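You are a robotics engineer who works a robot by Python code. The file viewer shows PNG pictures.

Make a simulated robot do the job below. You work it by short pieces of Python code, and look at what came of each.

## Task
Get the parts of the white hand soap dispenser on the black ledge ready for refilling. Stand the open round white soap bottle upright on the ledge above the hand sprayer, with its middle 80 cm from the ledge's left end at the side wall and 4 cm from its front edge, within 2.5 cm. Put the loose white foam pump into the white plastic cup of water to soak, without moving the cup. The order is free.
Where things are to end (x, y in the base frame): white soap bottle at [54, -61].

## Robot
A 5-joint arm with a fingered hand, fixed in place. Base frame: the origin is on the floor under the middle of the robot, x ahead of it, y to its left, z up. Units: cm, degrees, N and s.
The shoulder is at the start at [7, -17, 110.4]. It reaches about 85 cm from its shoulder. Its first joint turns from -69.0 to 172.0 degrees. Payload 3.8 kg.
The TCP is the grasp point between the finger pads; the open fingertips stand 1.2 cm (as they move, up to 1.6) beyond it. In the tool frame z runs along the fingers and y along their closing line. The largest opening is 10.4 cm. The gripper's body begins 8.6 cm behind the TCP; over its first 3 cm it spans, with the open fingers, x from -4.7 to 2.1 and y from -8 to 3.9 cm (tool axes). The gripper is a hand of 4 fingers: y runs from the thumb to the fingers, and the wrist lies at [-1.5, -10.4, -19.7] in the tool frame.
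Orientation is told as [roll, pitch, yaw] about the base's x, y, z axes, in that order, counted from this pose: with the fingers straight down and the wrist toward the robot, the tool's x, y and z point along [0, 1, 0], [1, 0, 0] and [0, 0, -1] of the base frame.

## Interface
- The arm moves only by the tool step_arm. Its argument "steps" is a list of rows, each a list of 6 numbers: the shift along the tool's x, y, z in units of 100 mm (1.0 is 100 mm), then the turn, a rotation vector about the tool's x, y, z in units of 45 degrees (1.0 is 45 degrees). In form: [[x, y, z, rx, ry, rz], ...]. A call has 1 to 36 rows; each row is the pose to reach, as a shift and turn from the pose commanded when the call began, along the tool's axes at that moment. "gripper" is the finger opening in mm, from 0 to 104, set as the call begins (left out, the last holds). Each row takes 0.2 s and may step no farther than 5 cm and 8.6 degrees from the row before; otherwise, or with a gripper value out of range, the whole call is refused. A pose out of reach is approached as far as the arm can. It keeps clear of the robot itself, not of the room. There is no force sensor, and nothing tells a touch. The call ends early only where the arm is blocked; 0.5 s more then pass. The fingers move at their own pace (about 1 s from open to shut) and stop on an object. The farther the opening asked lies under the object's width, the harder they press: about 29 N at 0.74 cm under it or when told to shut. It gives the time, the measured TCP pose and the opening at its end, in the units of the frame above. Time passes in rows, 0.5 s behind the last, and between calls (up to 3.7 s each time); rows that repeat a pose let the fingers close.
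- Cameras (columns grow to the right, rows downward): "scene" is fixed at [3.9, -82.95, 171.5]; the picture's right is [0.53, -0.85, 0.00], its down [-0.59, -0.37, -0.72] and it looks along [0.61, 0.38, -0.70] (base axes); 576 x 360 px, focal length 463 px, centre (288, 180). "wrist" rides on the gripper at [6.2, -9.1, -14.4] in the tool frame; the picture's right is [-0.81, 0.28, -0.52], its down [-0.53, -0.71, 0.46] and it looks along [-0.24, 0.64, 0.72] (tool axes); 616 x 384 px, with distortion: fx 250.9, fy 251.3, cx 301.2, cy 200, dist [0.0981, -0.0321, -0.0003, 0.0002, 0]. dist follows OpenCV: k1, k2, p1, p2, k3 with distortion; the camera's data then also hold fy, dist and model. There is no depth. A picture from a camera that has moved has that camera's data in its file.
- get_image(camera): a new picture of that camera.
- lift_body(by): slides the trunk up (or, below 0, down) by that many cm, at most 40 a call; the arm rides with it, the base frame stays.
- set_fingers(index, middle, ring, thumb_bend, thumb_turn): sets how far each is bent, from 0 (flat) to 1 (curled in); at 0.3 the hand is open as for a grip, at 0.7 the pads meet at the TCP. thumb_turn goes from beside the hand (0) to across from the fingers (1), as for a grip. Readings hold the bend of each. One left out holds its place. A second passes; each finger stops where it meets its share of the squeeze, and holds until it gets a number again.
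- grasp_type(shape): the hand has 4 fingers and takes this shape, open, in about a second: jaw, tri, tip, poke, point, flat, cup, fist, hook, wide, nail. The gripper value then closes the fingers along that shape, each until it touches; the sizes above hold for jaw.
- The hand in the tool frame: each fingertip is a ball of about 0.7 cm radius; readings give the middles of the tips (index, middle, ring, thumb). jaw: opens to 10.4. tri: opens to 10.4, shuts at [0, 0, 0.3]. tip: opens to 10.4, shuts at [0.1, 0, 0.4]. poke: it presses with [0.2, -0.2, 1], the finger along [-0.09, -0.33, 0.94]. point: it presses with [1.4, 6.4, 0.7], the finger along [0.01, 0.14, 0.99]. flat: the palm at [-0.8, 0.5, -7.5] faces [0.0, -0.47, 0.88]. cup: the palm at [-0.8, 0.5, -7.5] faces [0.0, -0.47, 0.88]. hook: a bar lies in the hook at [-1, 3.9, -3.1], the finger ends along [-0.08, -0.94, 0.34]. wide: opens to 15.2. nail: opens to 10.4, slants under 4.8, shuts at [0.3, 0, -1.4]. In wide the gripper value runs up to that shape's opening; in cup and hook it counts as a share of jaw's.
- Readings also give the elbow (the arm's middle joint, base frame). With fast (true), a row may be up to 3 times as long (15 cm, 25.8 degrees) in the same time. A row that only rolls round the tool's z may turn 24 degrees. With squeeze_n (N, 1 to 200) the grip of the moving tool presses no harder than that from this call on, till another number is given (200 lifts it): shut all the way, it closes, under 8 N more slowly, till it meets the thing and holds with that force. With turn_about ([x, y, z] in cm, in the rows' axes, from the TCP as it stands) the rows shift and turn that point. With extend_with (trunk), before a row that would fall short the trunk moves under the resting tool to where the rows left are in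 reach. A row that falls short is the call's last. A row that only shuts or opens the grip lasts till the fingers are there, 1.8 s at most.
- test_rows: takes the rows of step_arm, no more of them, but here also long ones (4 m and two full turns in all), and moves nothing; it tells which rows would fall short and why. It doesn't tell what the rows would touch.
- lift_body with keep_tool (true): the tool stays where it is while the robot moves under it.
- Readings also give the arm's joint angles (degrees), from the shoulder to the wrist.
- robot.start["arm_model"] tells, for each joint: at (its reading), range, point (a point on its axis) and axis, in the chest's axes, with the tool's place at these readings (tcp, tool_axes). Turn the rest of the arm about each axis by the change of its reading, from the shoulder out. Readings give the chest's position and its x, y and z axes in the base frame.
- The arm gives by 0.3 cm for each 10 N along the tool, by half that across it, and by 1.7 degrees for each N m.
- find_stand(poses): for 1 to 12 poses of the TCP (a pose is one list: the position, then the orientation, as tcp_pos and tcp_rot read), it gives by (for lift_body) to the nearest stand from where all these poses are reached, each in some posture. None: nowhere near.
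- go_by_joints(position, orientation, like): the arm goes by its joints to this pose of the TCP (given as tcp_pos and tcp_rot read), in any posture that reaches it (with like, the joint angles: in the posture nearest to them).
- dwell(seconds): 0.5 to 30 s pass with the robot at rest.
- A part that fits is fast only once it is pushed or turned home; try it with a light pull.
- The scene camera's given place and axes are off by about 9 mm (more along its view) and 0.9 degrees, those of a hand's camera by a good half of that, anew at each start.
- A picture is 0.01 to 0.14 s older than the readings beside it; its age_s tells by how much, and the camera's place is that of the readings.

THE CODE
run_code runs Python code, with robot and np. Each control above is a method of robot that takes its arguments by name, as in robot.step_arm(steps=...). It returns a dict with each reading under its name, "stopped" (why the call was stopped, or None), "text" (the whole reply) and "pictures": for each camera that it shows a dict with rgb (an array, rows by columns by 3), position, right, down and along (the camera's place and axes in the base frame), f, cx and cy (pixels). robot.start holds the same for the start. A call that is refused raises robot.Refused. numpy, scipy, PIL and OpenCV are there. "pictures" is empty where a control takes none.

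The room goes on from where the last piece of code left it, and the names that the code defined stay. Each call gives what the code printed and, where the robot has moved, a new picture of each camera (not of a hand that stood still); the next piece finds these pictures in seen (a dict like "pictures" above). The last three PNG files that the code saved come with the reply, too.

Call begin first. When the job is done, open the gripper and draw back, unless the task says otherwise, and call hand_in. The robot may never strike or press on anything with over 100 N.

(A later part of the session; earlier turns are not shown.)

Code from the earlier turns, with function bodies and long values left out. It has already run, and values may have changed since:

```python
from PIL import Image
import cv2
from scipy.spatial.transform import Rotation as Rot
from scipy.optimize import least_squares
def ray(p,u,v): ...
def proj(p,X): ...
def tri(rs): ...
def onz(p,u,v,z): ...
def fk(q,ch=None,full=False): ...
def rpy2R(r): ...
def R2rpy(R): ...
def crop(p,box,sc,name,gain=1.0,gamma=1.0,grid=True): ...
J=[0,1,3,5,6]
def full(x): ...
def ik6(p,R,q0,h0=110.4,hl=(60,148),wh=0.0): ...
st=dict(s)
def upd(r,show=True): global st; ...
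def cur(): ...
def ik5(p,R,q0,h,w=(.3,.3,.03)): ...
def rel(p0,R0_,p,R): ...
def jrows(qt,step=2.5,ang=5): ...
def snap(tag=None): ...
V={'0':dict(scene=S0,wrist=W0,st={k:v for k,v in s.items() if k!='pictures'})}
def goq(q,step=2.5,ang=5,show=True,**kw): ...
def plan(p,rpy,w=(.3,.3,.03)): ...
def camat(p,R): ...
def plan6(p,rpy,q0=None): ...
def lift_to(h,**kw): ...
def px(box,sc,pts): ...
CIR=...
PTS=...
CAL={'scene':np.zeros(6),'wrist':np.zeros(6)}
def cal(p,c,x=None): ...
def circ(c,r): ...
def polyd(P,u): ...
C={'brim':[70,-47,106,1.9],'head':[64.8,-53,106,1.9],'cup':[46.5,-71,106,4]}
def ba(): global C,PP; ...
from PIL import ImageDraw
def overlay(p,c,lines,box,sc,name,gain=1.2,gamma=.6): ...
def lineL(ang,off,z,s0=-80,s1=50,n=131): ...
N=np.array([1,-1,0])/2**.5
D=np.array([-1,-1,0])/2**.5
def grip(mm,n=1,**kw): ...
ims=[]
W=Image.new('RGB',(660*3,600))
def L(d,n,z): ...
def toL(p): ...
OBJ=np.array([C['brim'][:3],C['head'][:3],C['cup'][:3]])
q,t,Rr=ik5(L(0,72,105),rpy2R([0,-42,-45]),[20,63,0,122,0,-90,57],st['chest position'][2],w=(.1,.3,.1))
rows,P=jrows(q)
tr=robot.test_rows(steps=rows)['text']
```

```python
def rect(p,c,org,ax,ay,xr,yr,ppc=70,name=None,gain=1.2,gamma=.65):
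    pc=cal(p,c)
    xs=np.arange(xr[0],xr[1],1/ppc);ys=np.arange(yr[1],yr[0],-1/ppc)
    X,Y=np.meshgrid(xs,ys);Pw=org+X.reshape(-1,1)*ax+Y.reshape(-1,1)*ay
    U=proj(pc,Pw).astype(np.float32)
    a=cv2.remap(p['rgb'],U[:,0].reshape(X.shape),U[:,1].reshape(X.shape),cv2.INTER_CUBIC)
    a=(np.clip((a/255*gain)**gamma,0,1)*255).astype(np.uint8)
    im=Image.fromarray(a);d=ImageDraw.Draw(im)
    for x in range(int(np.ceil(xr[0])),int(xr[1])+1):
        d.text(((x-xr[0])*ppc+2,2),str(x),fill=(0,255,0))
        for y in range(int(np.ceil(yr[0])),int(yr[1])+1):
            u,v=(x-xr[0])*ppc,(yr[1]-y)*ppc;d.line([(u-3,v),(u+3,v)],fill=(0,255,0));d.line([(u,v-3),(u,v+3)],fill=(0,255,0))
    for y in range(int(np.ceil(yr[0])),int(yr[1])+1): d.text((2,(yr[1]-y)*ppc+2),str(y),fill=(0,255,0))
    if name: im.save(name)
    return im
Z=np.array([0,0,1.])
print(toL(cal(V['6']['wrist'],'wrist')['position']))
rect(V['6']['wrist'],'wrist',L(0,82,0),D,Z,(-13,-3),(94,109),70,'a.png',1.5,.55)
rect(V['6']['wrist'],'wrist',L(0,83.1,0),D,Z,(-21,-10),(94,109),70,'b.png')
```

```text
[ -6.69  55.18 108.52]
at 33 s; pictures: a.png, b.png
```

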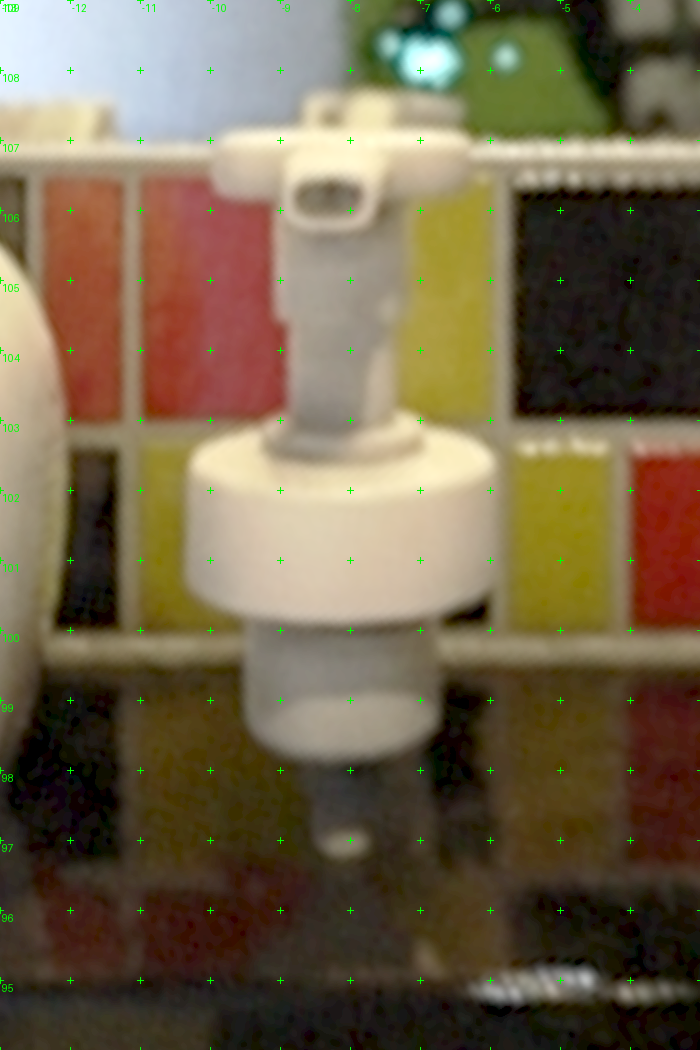

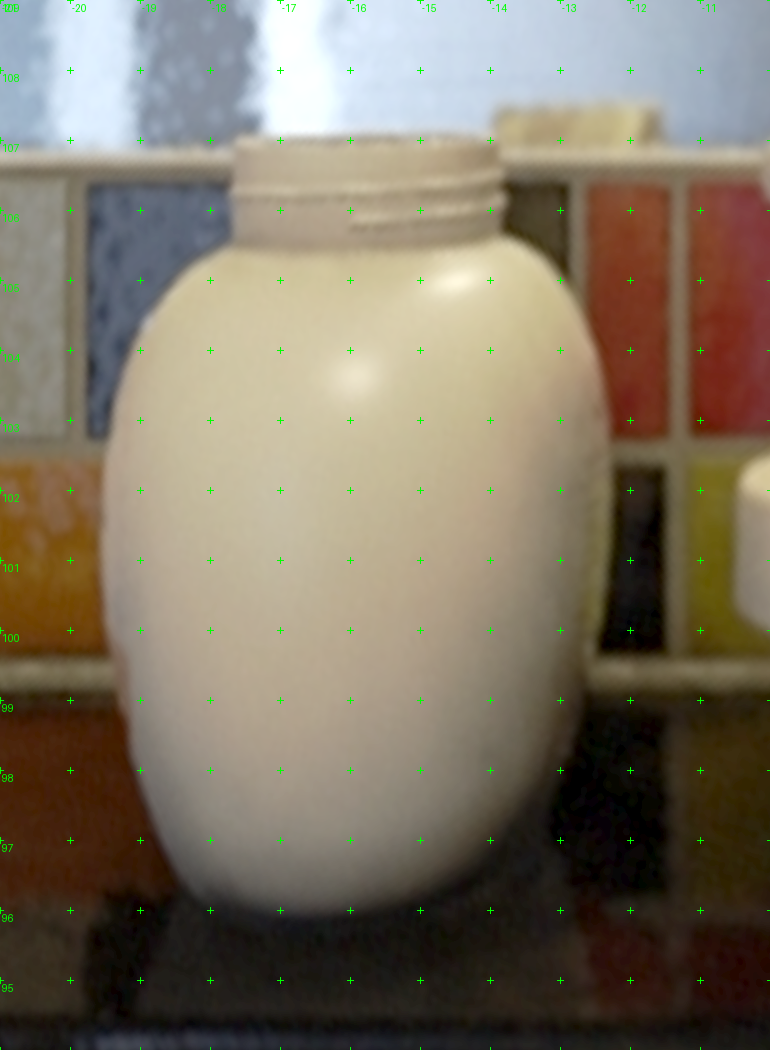

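```python
def safe_goq(q,nmax=84,zmin=104,**kw):
    rows,P=jrows(q,kw.pop('step',2.5),kw.pop('ang',5));T=toL(np.array([p for p,R in P]))
    print('path n max %.1f z min %.1f rows %d'%(T[:,1].max(),T[:,2].min(),len(rows)))
    assert T[:,1].max()<nmax and T[:,2].min()>zmin
    tr=robot.test_rows(steps=rows)['text']
    assert 'every row' in tr,tr
    return upd(robot.step_arm(steps=rows+[rows[-1]],**kw))
GP=L(-8.14,81.19,106.85)
qg,hg,e=plan6(GP,[0,0,-45.5],[73,34,0,53,0,-93,15])
lift_to(hg+7)
safe_goq(np.array(V['5']['st']['joint angles']),zmin=110)
safe_goq(qg,zmin=112,gripper=70)
print(toL(cur()[0]),st['fingertips'])
o=snap('7')
def tips():
    p,R=cur();return p+np.array(st['fingertips'])@R.T
def pumpL(c=None):
    c=C['head'] if c is None else c
    return [circ([c[0],c[1],106.9],1.88)[::4],circ([c[0],c[1],102.4],2.2)[::4]]
overlay(o['wrist'],'wrist',pumpL()+[tips()],(150,150,400,384),4,'a.png')
overlay(o['scene'],'scene',pumpL()+[tips()],(260,100,400,240),7,'b.png')
```

```text
plan6 [  72.99   33.97   60.41 -100.23   15.77] 113.8 0.0
t 33.9 pos [50.71, -50.87, 110.75] rot [-1.9, -43.9, -45.8] open 3.75 q [6.0, 72.8, 0.0, 125.3, 0.0, -85.1, 72.6] chest 120.68 stopped None
path n max 79.4 z min 110.7 rows 17
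t 37.8 pos [53.09, -56.77, 123.76] rot [-4.0, -5.2, -47.9] open 3.75 q [77.6, 43.7, 0.0, 73.9, 0.0, -113.3, 6.8] chest 120.68 stopped None
path n max 81.2 z min 113.7 rows 7
t 40.0 pos [63.39, -51.58, 113.51] rot [0.2, -0.2, -45.6] open 7.21 q [72.9, 33.8, 0.0, 60.3, 0.0, -99.8, 16.1] chest 120.68 stopped None
[ -8.35  81.3  113.51] [[0.91, 4.13, 0.42], [-0.9, 4.24, 0.42], [-2.53, -0.7, -5.47], [-0.08, -4.32, 0.24]]
at 40 s; pictures: scene, wrist, a.png, b.png
```

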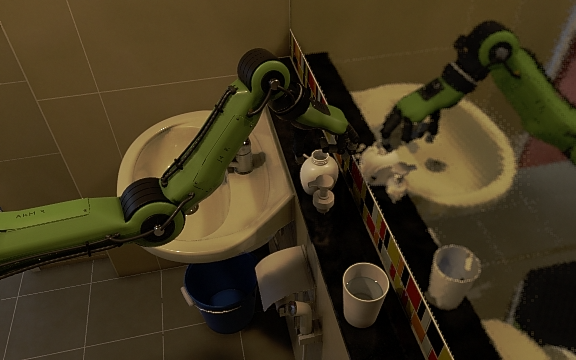

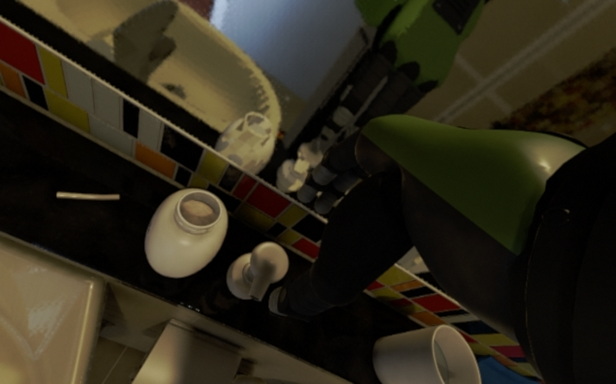

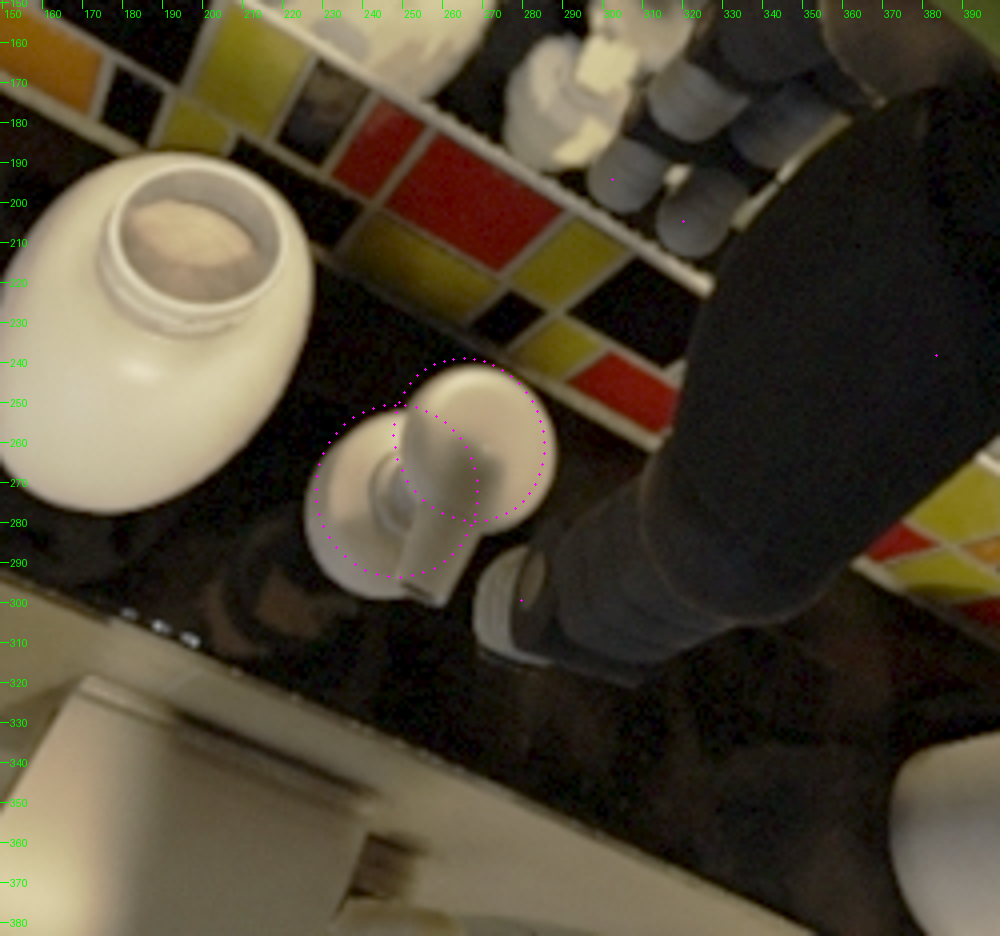

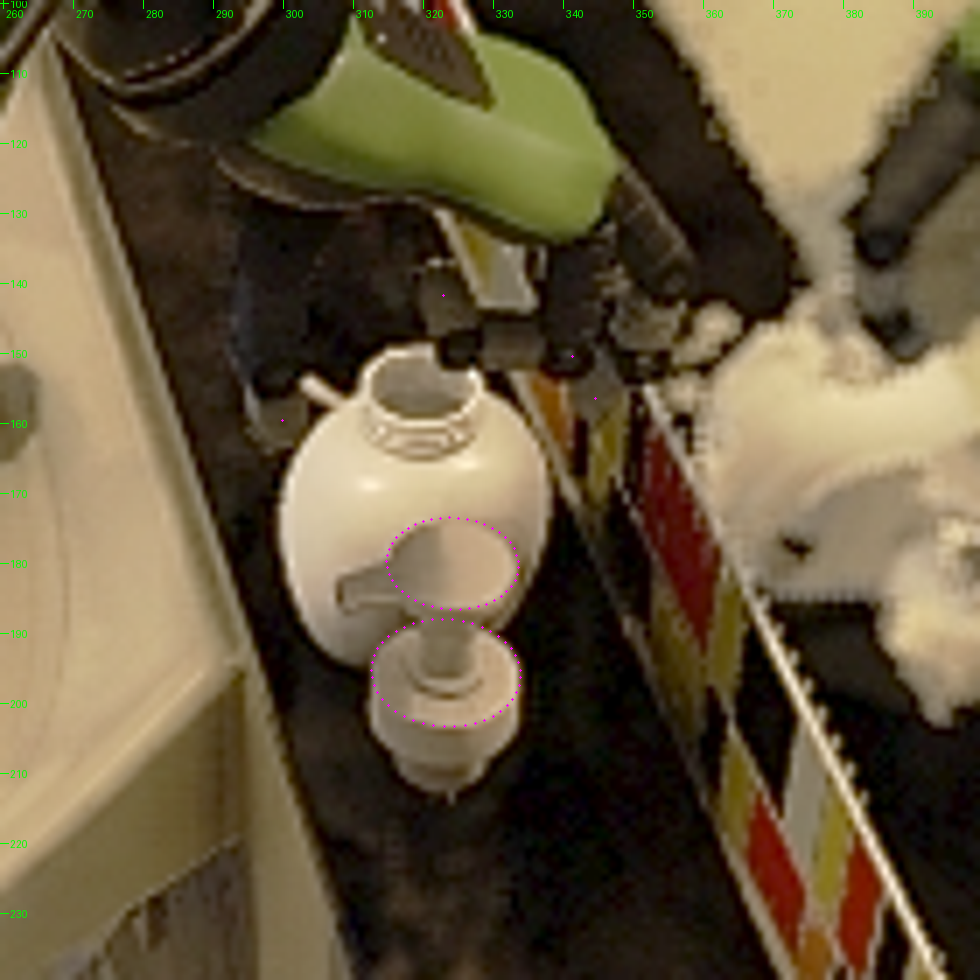

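```python
CIR+=[('head','7','wrist',px((150,150),4,[(478,364),(420,390),(406,440),(530,385),(557,450),(545,497),(500,533)])),
('brim','7','wrist',px((150,150),4,[(108,235),(135,180),(195,162),(260,185),(289,240),(265,295),(205,314),(135,285)]))]
c6=cal(V['6']['wrist'],'wrist')
CIR+=[('head','6','wrist',[tuple(u) for u in proj(c6,[L(-9.98,82,106.85),L(-6.3,82,106.85),L(-9.2,82,107.1),L(-7.2,82,107.1)])][:2]),
('brim','6','wrist',[tuple(u) for u in proj(c6,[L(-17.62,83.1,107.0),L(-13.87,83.1,107.0)])])]
PTS+=[('n1','7','wrist',px((150,150),4,[(402,582)])[0]),('n2','7','wrist',px((150,150),4,[(440,600)])[0]),('stick','7','wrist',(56.5,194.5))]
FT=[('7',0,px((150,150),4,[(621,179)])[0]),('7',1,px((150,150),4,[(690,224)])[0])]
DV={}
def vcam(v,c,xc=None,dv=None):
    p=cal(V[v][c],c,xc)
    if c=='wrist':
        dv=DV.get(v,np.zeros(6)) if dv is None else dv
        t=np.array(V[v]['st']['tcp_pos']);Rr=Rot.from_rotvec(np.radians(dv[3:])).as_matrix()
        p=dict(p,position=t+dv[:3]+Rr@(p['position']-t),right=Rr@p['right'],down=Rr@p['down'],along=Rr@p['along'])
    return p
def ba():
    global C,PP,DV
    cn=list(C);pn=sorted(set(p[0] for p in PTS));vn=sorted(set([a[1] for a in CIR+PTS if a[2]=='wrist']))
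    x0=np.r_[CAL['scene'],CAL['wrist'],np.concatenate([C[k] for k in cn]),np.concatenate([tri([ray(V[v][c],*u) for n,v,c,u in PTS if n==k])[0] for k in pn]),np.zeros(6*len(vn))]
    o0=12+4*len(cn)+3*len(pn)
    def f(x):
        xc={'scene':x[:6],'wrist':x[6:12]};r=[]
        cams={(v,'wrist'):vcam(v,'wrist',xc['wrist'],x[o0+6*i:o0+6*i+6]) for i,v in enumerate(vn)}
        sc=vcam('0','scene',xc['scene'])
        for n,v,c,us in CIR:
            i=12+4*cn.index(n);P=proj(cams.get((v,c),sc),circ(x[i:i+3],x[i+3]))
            r+=[polyd(P,np.array(u))/.7 for u in us]
        for n,v,c,u in PTS:
            i=12+4*len(cn)+3*pn.index(n);r+=list((proj(cams.get((v,c),sc),x[i:i+3])[0]-u)/.7)
        for v,k,u in FT:
            t=V[v]['st'];X=np.array(t['tcp_pos'])+rpy2R(t['tcp_rot'])@np.array(t['fingertips'][k])
            r+=list((proj(cal(V[v]['wrist'],'wrist',xc['wrist']),X)[0]-u)/1.2)
        return np.r_[r,x[:3]/[.5,.5,.8],x[3:6]/.55,x[6:9]/[.3,.3,.45],x[9:12]/.35,(x[o0:].reshape(-1,6)/[.1,.1,.1,.15,.15,.15]).ravel()]
    r=least_squares(f,x0,loss='soft_l1',max_nfev=40);x=r.x
    CAL['scene']=x[:6];CAL['wrist']=x[6:12]
    C={k:x[12+4*i:16+4*i] for i,k in enumerate(cn)}
    PP={k:x[12+4*len(cn)+3*i:][:3] for i,k in enumerate(pn)}
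    DV={v:x[o0+6*i:o0+6*i+6] for i,v in enumerate(vn)}
    print('rms',np.sqrt(np.mean(r.fun**2)),'max',abs(r.fun).max());print(CAL)
    print({k:(toL(c[:3]),round(c[3],2)) for k,c in C.items()});print({k:toL(p) for k,p in PP.items()});print({k:toL(d[:3]) for k,d in DV.items()})
ba()
print('fk',toL(fk(np.array(st['joint angles']),np.array(st['chest position']))[0]),'read',toL(cur()[0]))
```

```text
rms 0.5510846996396365 max 3.0769365538174878
{'scene': array([-0.26, -0.48,  0.52, -0.19, -0.62,  0.11]), 'wrist': array([-0.03,  0.35, -0.08, -0.23, -0.05,  0.31])}
{'brim': (array([-15.8 ,  83.13, 106.91]), np.float64(1.81)), 'head': (array([ -8.19,  81.97, 106.83]), np.float64(1.9)), 'cup': (array([ 16.05,  82.23, 106.8 ]), np.float64(3.76))}
{'FL': array([-74.71,  77.85,  96.93]), 'TT': array([-74.26,  89.57, 106.33]), 'drain': array([-40.54,  51.37,  71.75]), 'n1': array([ -8.64,  78.63, 106.58]), 'n2': array([ -7.69,  78.67, 106.42]), 'sc': array([-21.6 ,  78.82,  89.87]), 'stick': array([-27.62,  82.33,  97.47]), 'tj': array([-11.9,  88.5, 103.3])}
{'0': array([ 0.04, -0.01, -0.  ]), '1': array([ 0.06,  0.04, -0.02]), '2': array([-0.  ,  0.05, -0.03]), '2b': array([-0.01, -0.02,  0.01]), '3': array([ 0.04, -0.06,  0.11]), '4': array([ 0.03, -0.  ,  0.02]), '6': array([-0.  , -0.  ,  0.01]), '7': array([-0.19,  0.05, -0.09])}
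fk [ -8.3   81.29 113.62] read [ -8.35  81.3  113.51]
at 40 s; pictures: none, as the robot has not moved
```

```python
def shift(dL,n=None,hold=1,show=True,**kw):
    # straight shift given in ledge axes (d,n,z), orientation kept
    v=L(*dL);p,R=cur();n=n or max(1,int(np.ceil(np.linalg.norm(v)/1.0)))
    rows=[list(np.r_[R.T@v*i/n/10,0,0,0]) for i in range(1,n+1)]
    r=upd(robot.step_arm(steps=rows+[rows[-1]]*hold,**kw),show);where();return r
def where():
    print('  L read',toL(cur()[0]),'fk',toL(fk(np.array(st['joint angles']),np.array(st['chest position']))[0]))
shift((.28,-.12,0))
upd(robot.lift_body(by=-4.3));where()
o=snap('8')
def pumpL(c=None):
    c=C['head'] if c is None else c
    return [circ(c[:3],1.9)[::4],circ([c[0],c[1],102.4],2.2)[::4],[PP['n1'],PP['n2']]]
overlay(o['wrist'],'wrist',pumpL()+[tips()],(190,150,380,340),5,'a.png')
overlay(o['scene'],'scene',pumpL()+[tips()],(270,120,380,230),8,'b.png')
```

```text
t 41.3 pos [63.0, -51.75, 113.55] rot [-0.4, 0.0, -45.5] open 7.21 q [72.7, 34.2, 0.0, 60.6, 0.0, -100.1, 15.6] chest 120.68 stopped None
  L read [ -7.95  81.14 113.55] fk [ -7.81  81.27 113.61]
t 42.4 pos [62.94, -51.74, 109.29] rot [-0.5, -0.1, -45.6] open 7.21 q [72.6, 34.2, 0.0, 60.6, 0.0, -100.0, 15.7] chest 116.36 stopped None
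  L read [ -7.92  81.09 109.29] fk [ -7.88  81.15 109.21]
at 42 s; pictures: scene, wrist, a.png, b.png
```

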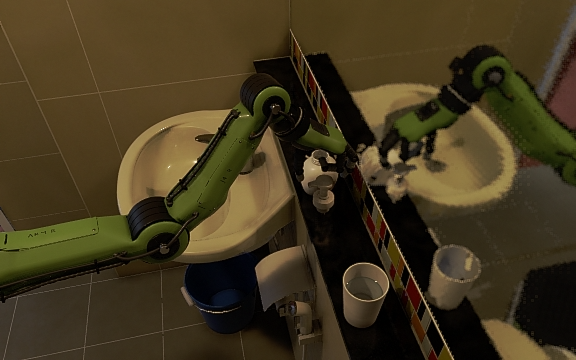

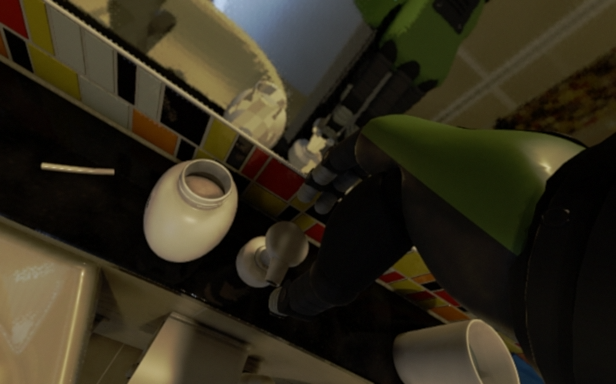

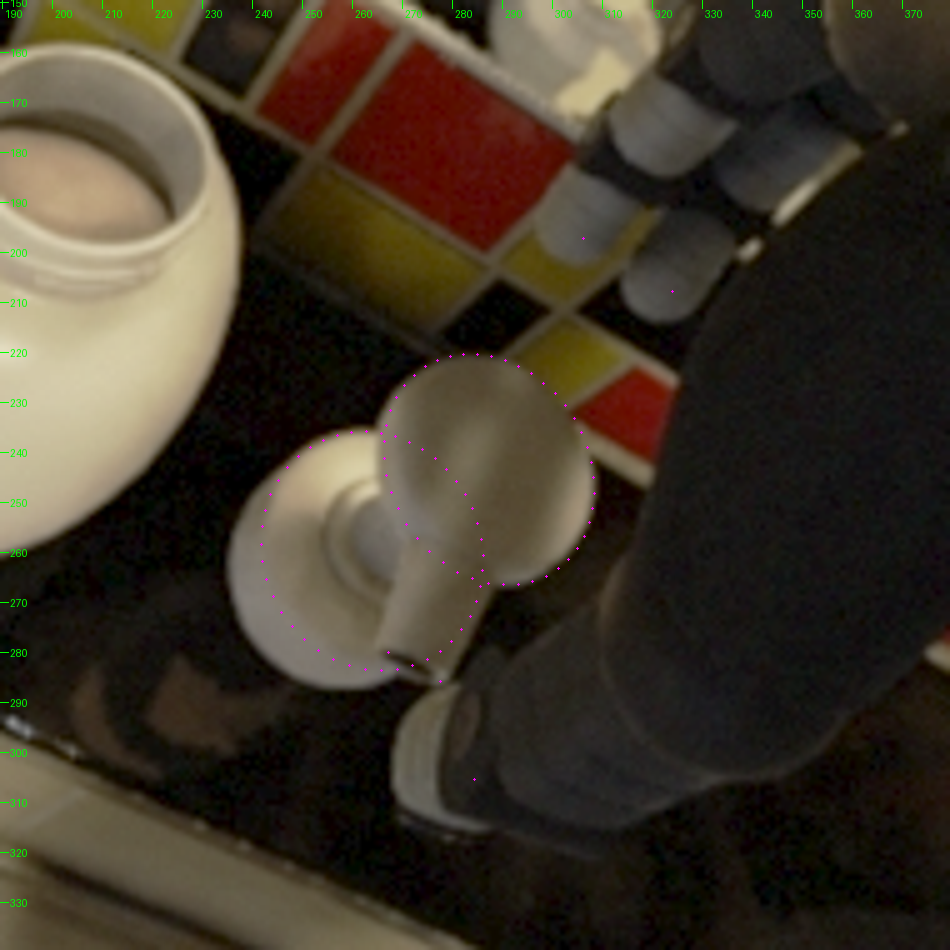

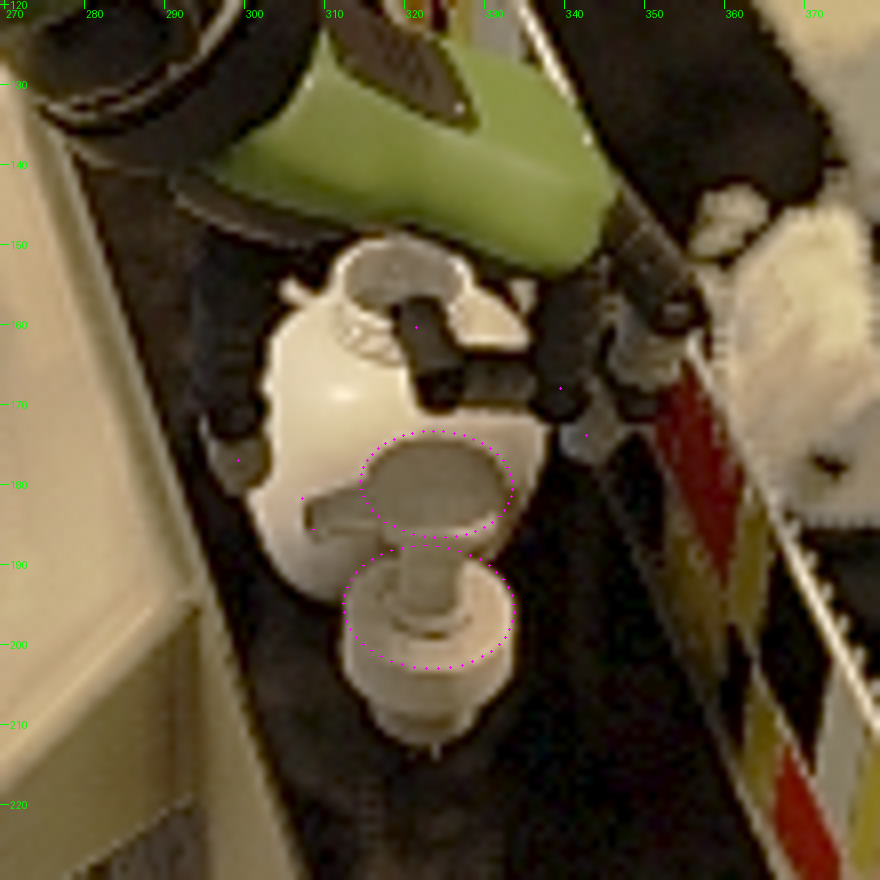

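```python
shift((-.22,.07,0))
upd(robot.lift_body(by=float(106.85-cur()[0][2])));where()
o=snap('9')
print(toL(tips()))
overlay(o['wrist'],'wrist',pumpL()+[tips()],(190,150,380,340),5,'a.png',1.4,.55)
overlay(o['scene'],'scene',pumpL()+[tips()],(270,120,380,230),8,'b.png')
```

```text
t 43.8 pos [63.21, -51.71, 109.1] rot [-0.1, -0.1, -45.5] open 7.21 q [72.8, 34.0, 0.0, 60.0, 0.0, -99.6, 15.7] chest 116.36 stopped None
  L read [ -8.13  81.26 109.1 ] fk [ -8.11  81.26 109.1 ]
t 44.8 pos [63.17, -51.69, 107.03] rot [-0.1, -0.1, -45.6] open 7.21 q [72.6, 34.0, 0.0, 60.2, 0.0, -99.6, 15.8] chest 114.41 stopped None
  L read [ -8.12  81.22 107.03] fk [ -8.05  81.25 107.07]
[[ -8.98  85.36 106.62]
 [ -7.17  85.45 106.62]
 [ -5.6   80.48 112.5 ]
 [ -8.08  76.9  106.78]]
at 45 s; pictures: scene, wrist, a.png, b.png
```

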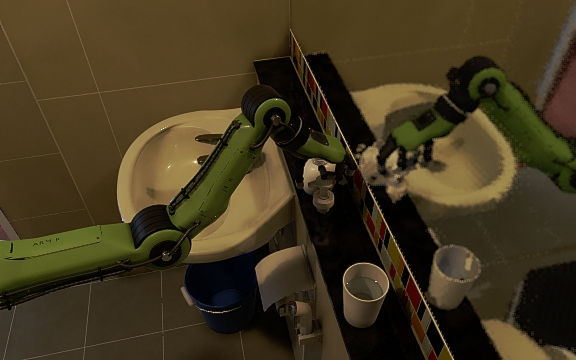

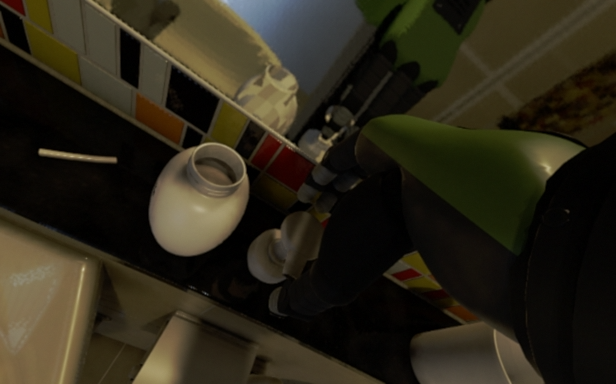

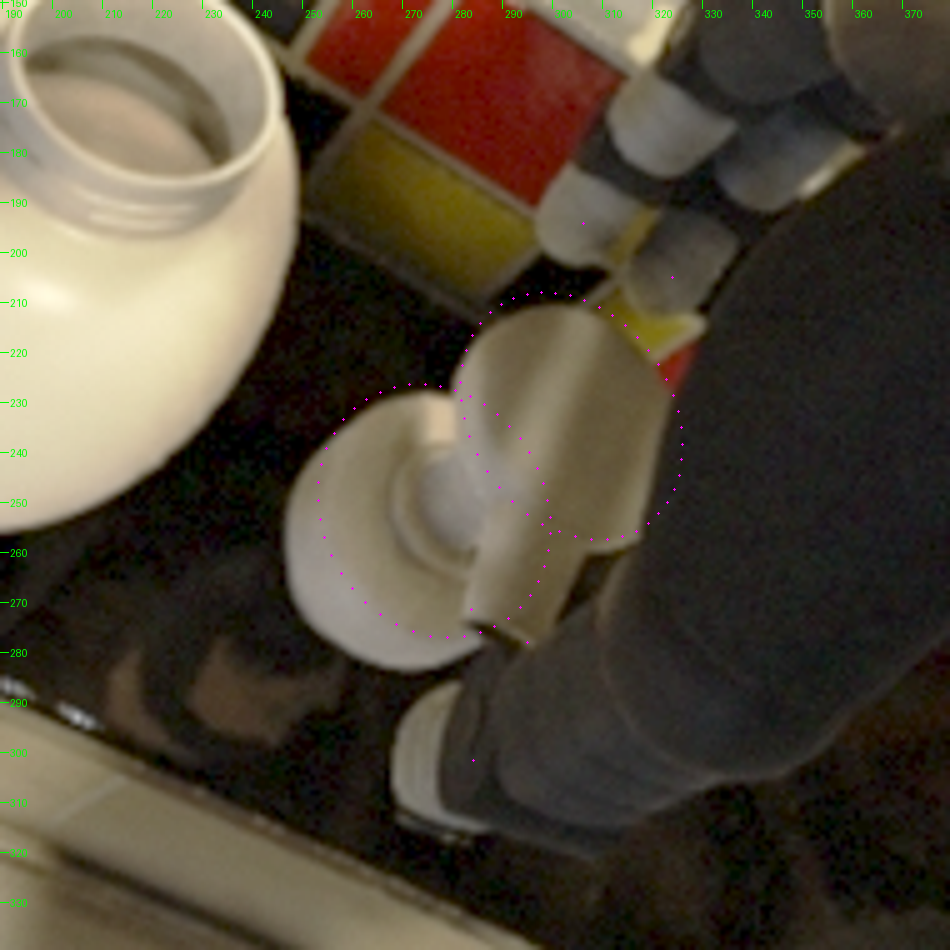

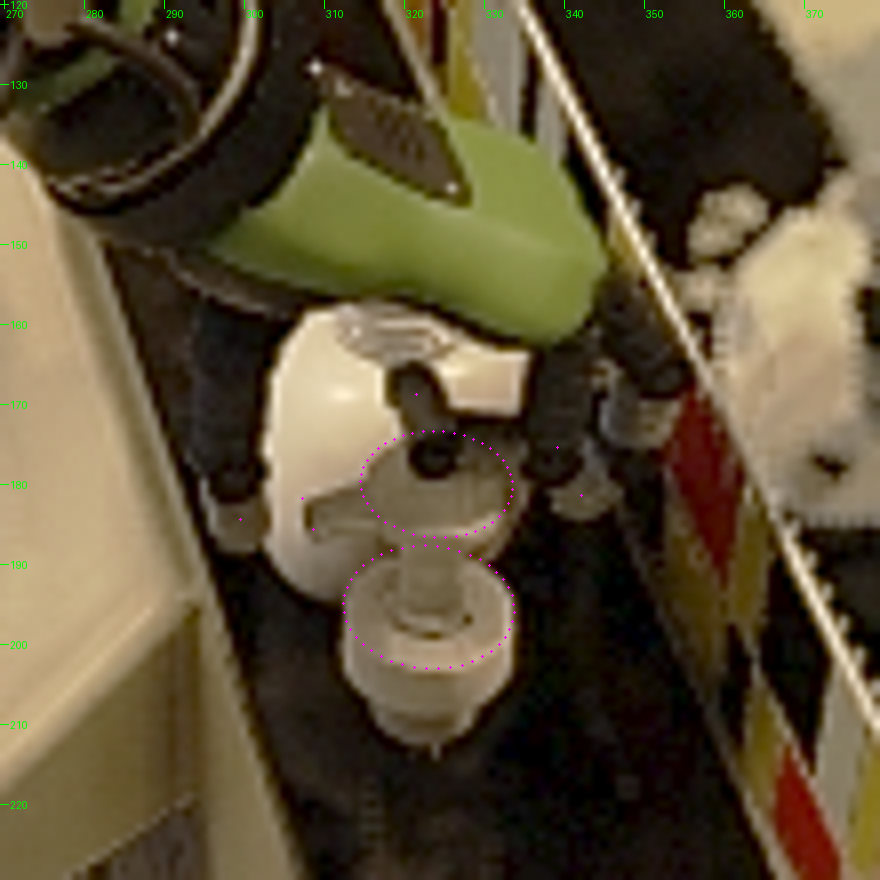

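```python
shift((-.05,-.1,-.3))
print(toL(tips()))
grip(60,n=2,squeeze_n=6)
o=snap('10')
overlay(o['wrist'],'wrist',pumpL()+[tips()],(190,150,380,340),5,'a.png',1.4,.55)
overlay(o['scene'],'scene',pumpL()+[tips()],(270,120,380,230),8,'b.png')
print(toL(tips()))
```

```text
t 46.0 pos [63.23, -51.61, 106.72] rot [-0.1, 0.0, -45.6] open 7.21 q [72.2, 33.9, 0.0, 60.5, 0.0, -99.6, 16.1] chest 114.41 stopped None
  L read [ -8.22  81.2  106.72] fk [ -8.17  81.24 106.83]
[[ -9.08  85.34 106.3 ]
 [ -7.27  85.43 106.3 ]
 [ -5.7   80.48 112.19]
 [ -8.18  76.88 106.48]]
grip 60 open 6.15 [0.47, 0.47, 0.95, 0.46, 1.0] [[0.93, 3.76, 0.41], [-0.88, 3.74, 0.46], [-2.45, -0.66, -5.65], [0.0, -3.74, 0.33]] None
[[ -9.11  84.97 106.32]
 [ -7.3   84.93 106.27]
 [ -5.78  80.52 112.38]
 [ -8.26  77.46 106.4 ]]
at 47 s; pictures: scene, wrist, a.png, b.png
```

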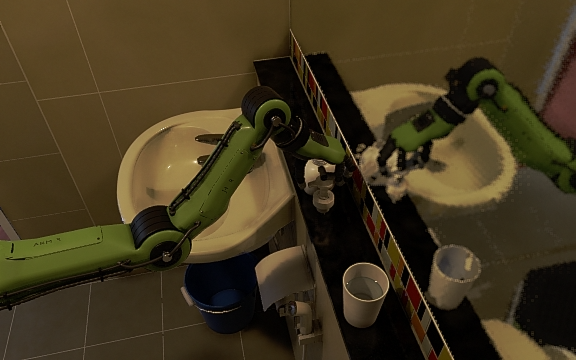

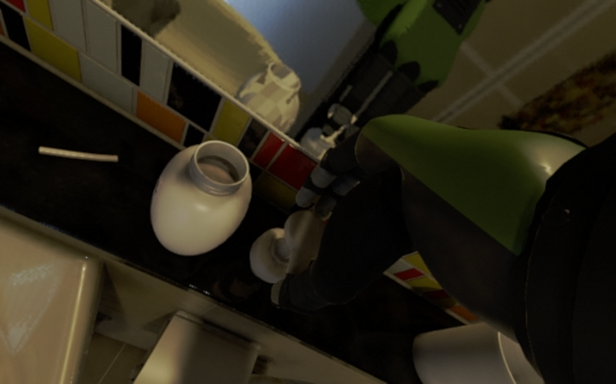

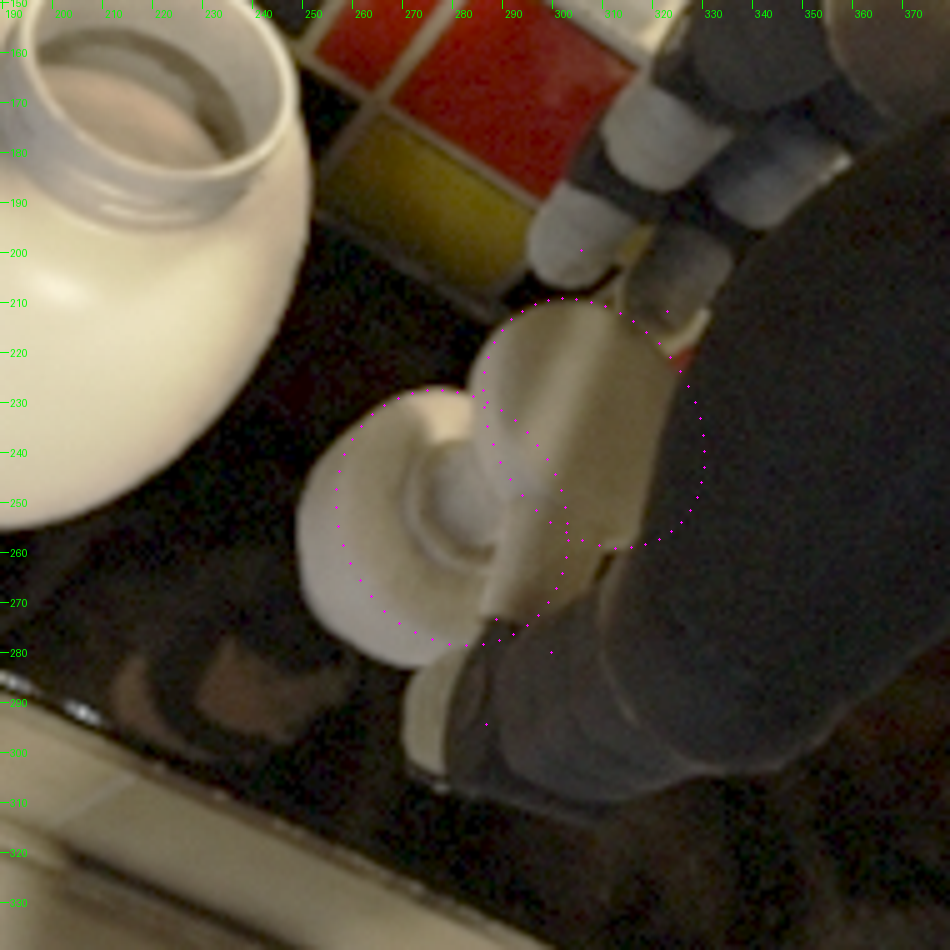

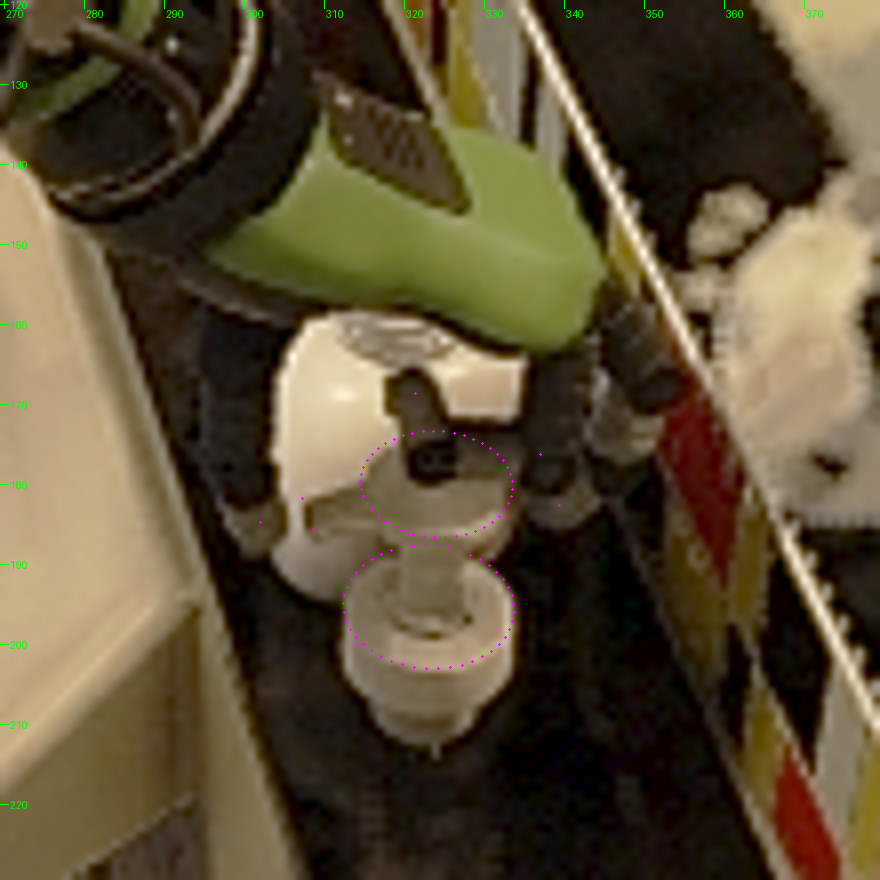

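```python
grip(30,n=4,squeeze_n=6)
o=snap('11')
overlay(o['wrist'],'wrist',pumpL()+[tips()],(190,150,380,340),5,'a.png',1.4,.55)
overlay(o['scene'],'scene',pumpL()+[tips()],(270,120,380,230),8,'b.png')
print(toL(tips()));where()
```

```text
grip 30 open 4.44 [0.54, 0.53, 1.0, 0.52, 1.0] [[0.86, 2.68, 0.45], [-0.95, 2.87, 0.35], [-2.52, -0.66, -6.31], [0.04, -3.21, 0.33]] None
[[ -9.05  83.89 106.26]
 [ -7.24  84.06 106.36]
 [ -5.73  80.52 113.03]
 [ -8.29  77.99 106.38]]
  L read [ -8.22  81.2  106.71] fk [ -8.15  81.23 106.68]
at 49 s; pictures: scene, wrist, a.png, b.png
```

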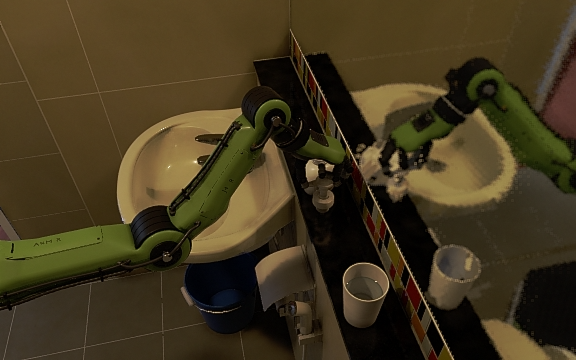

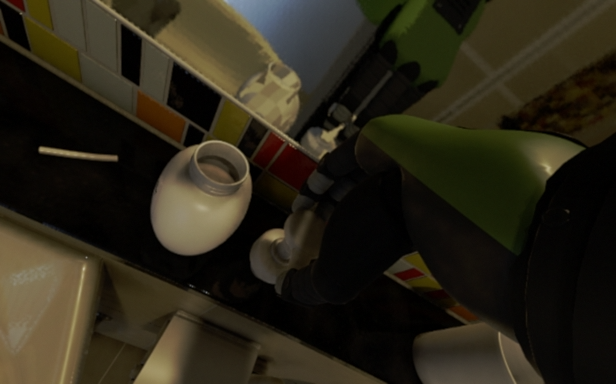

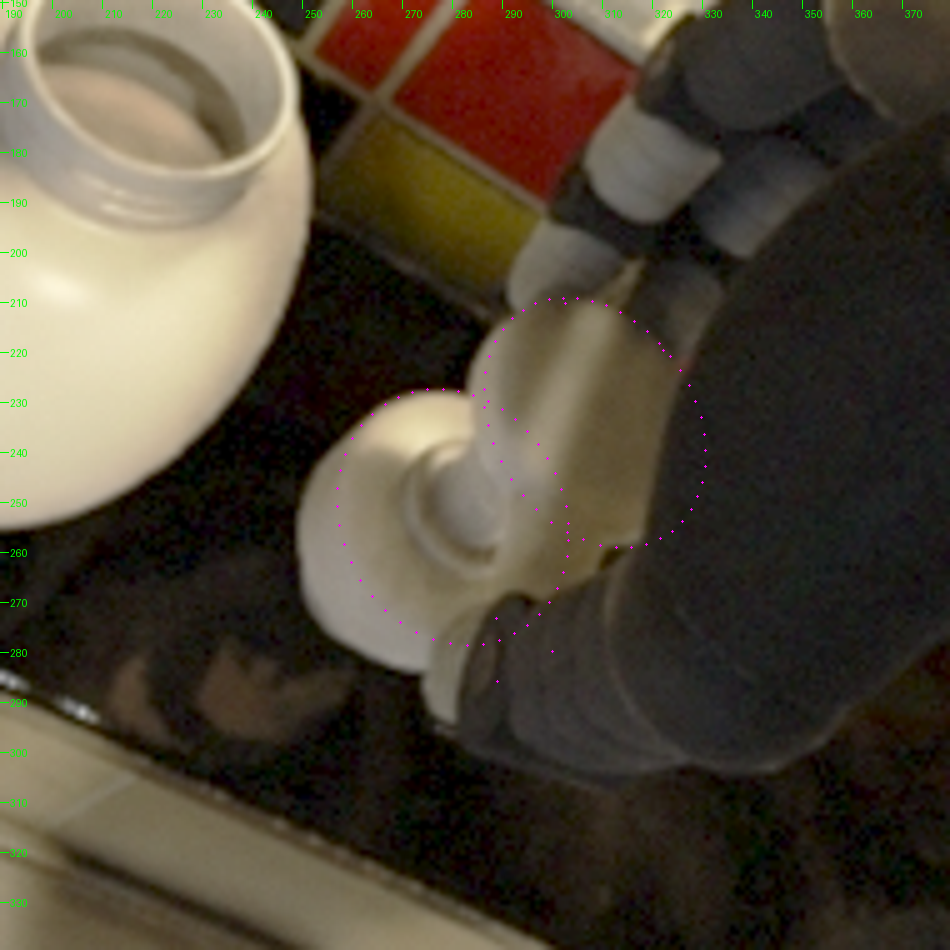

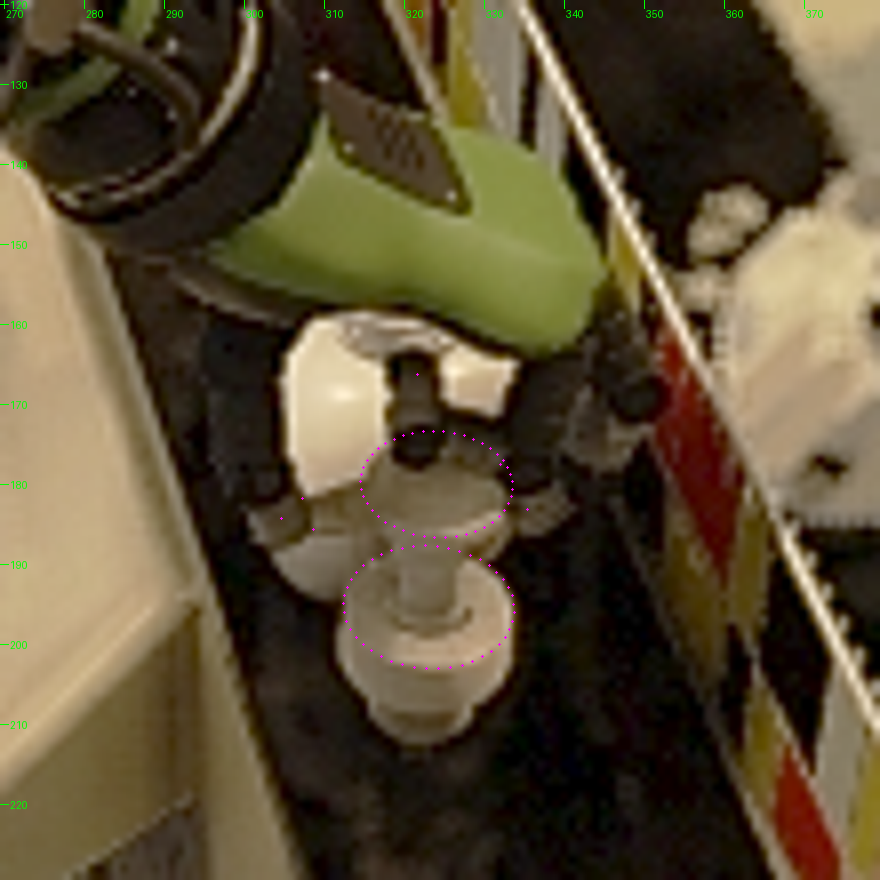

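```python
upd(robot.lift_body(by=1.5));where();print(st['fingertips'])
o=snap('12')
crop(o['wrist'],(190,150,380,340),5,'a.png',1.4,.55)
crop(o['scene'],(270,120,380,230),8,'b.png',1.2,.6)
```

```text
t 49.6 pos [63.29, -51.69, 108.09] rot [-0.1, 0.0, -45.6] open 4.44 q [72.5, 33.9, 0.0, 60.2, 0.0, -99.7, 15.9] chest 115.54 stopped None
  L read [ -8.2   81.3  108.09] fk [ -8.22  81.38 108.07]
[[0.86, 2.68, 0.45], [-0.95, 2.87, 0.35], [-2.52, -0.44, -6.47], [0.04, -3.21, 0.33]]
at 50 s; pictures: scene, wrist, a.png, b.png
```

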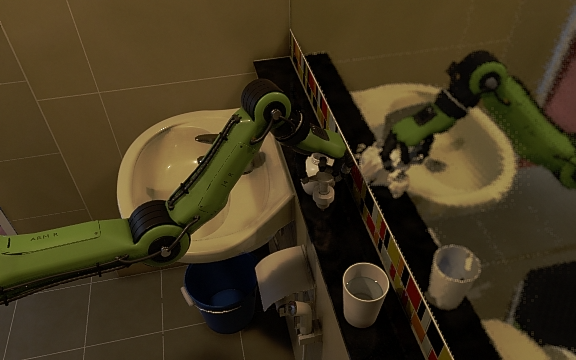

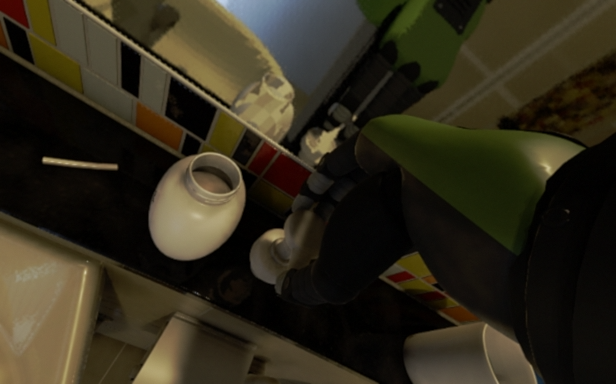

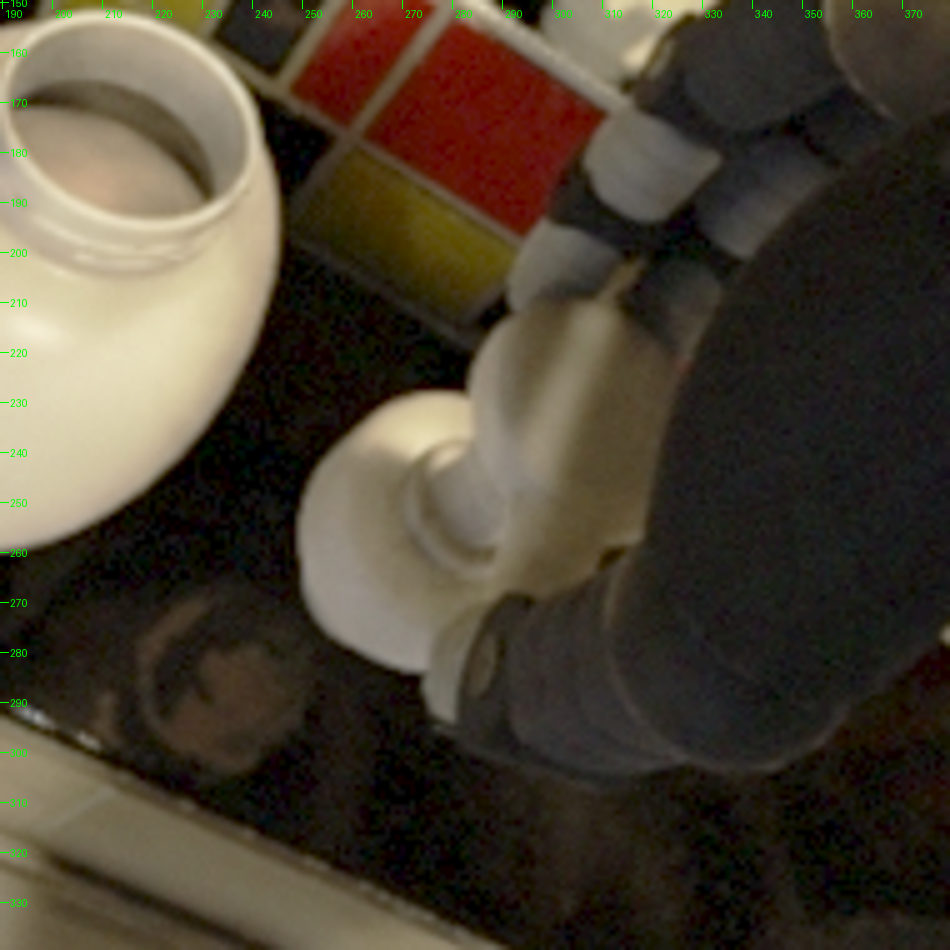

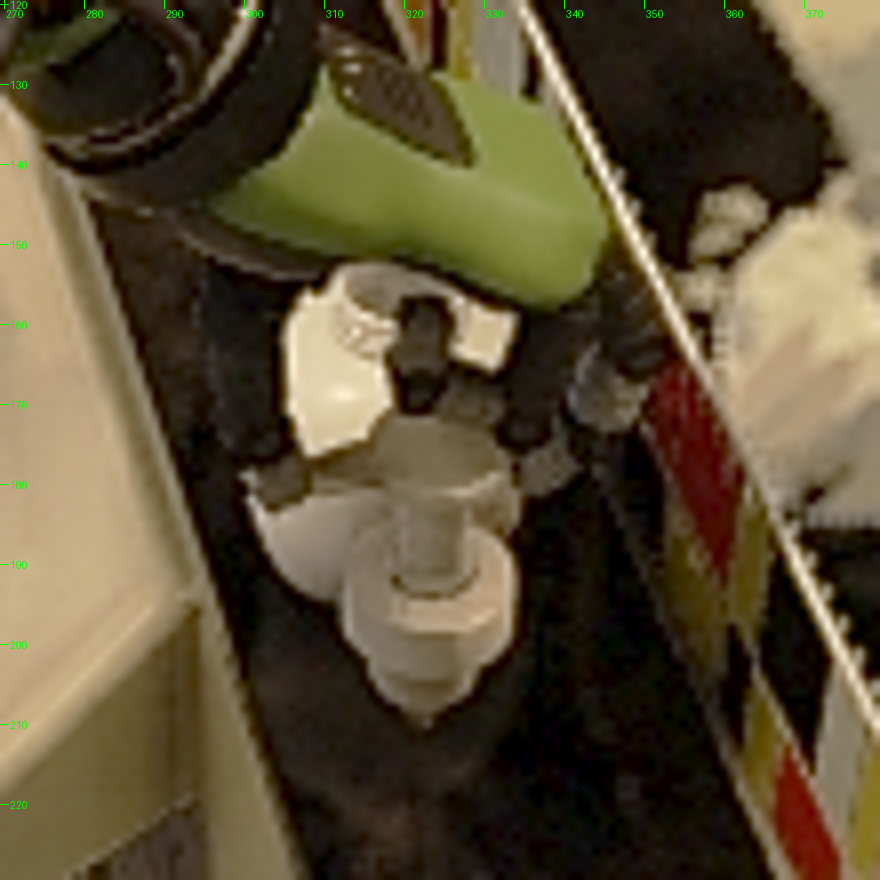

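```python
def cart(pt,step=1.2,Rt=None,ease=True,do=True,**kw):
    # straight path, tool kept vertical (or as Rt), yaw left free
    q=np.array(st['joint angles']);ch=np.array(st['chest position']);p0,Ra=fk(q,ch)
    n=max(2,int(np.ceil(np.linalg.norm(pt-p0)/step)));rows=[];P=[]
    for i in range(1,n+1):
        u=i/n;u=(1-np.cos(np.pi*u))/2 if ease else u
        yaw=R2rpy(fk(q,ch)[1])[2]
        for _ in range(3):
            q,t,Rr=ik5(p0+(pt-p0)*u,rpy2R([0,0,yaw]),q,ch[2],w=(1,1,.002));yaw=R2rpy(Rr)[2]
        rows.append(rel(p0,Ra,t,Rr));P.append((t,Rr,q))
    print('cart end',toL(P[-1][0]),R2rpy(P[-1][1]),P[-1][2][J],'rows',n,'max tilt',max(np.degrees(np.arccos(-R[2,2])) for t,R,q in P).round(2),'q6 min',min(q[5] for t,R,q in P).round(1))
    tr=robot.test_rows(steps=rows)['text']
    if 'every row' not in tr: print(tr);return None
    if do:
        upd(robot.step_arm(steps=rows+[rows[-1]],**kw));where()
    return P
upd(robot.lift_body(by=11.5));where()
CUP=C['cup'][:3].copy()
tgt=np.array([CUP[0],CUP[1],119.5])-.25*np.array([np.cos(np.radians(-80)),np.sin(np.radians(-80)),0])
P=cart(tgt,step=1.0,do=False)
```

```text
t 51.5 pos [63.27, -51.6, 119.65] rot [0.0, 0.0, -45.6] open 4.44 q [72.6, 33.9, 0.0, 60.4, 0.0, -99.8, 15.9] chest 126.97 stopped None
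  L read [ -8.25  81.23 119.65] fk [ -8.29  81.23 119.69]
code26:12: RuntimeWarning: invalid value encountered in arccos
  print('cart end',toL(P[-1][0]),R2rpy(P[-1][1]),P[-1][2][J],'rows',n,'max tilt',max(np.degrees(np.arccos(-R[2,2])) for t,R,q in P).round(2),'q6 min',min(q[5] for t,R,q in P).round(1))
cart end [ 15.91  82.03 119.5 ] [ -0.     0.   -81.08] [  66.46   55.77   59.33 -103.36   33.28] rows 25 max tilt nan q6 min -104.9
at 51 s; pictures: scene, wrist
```

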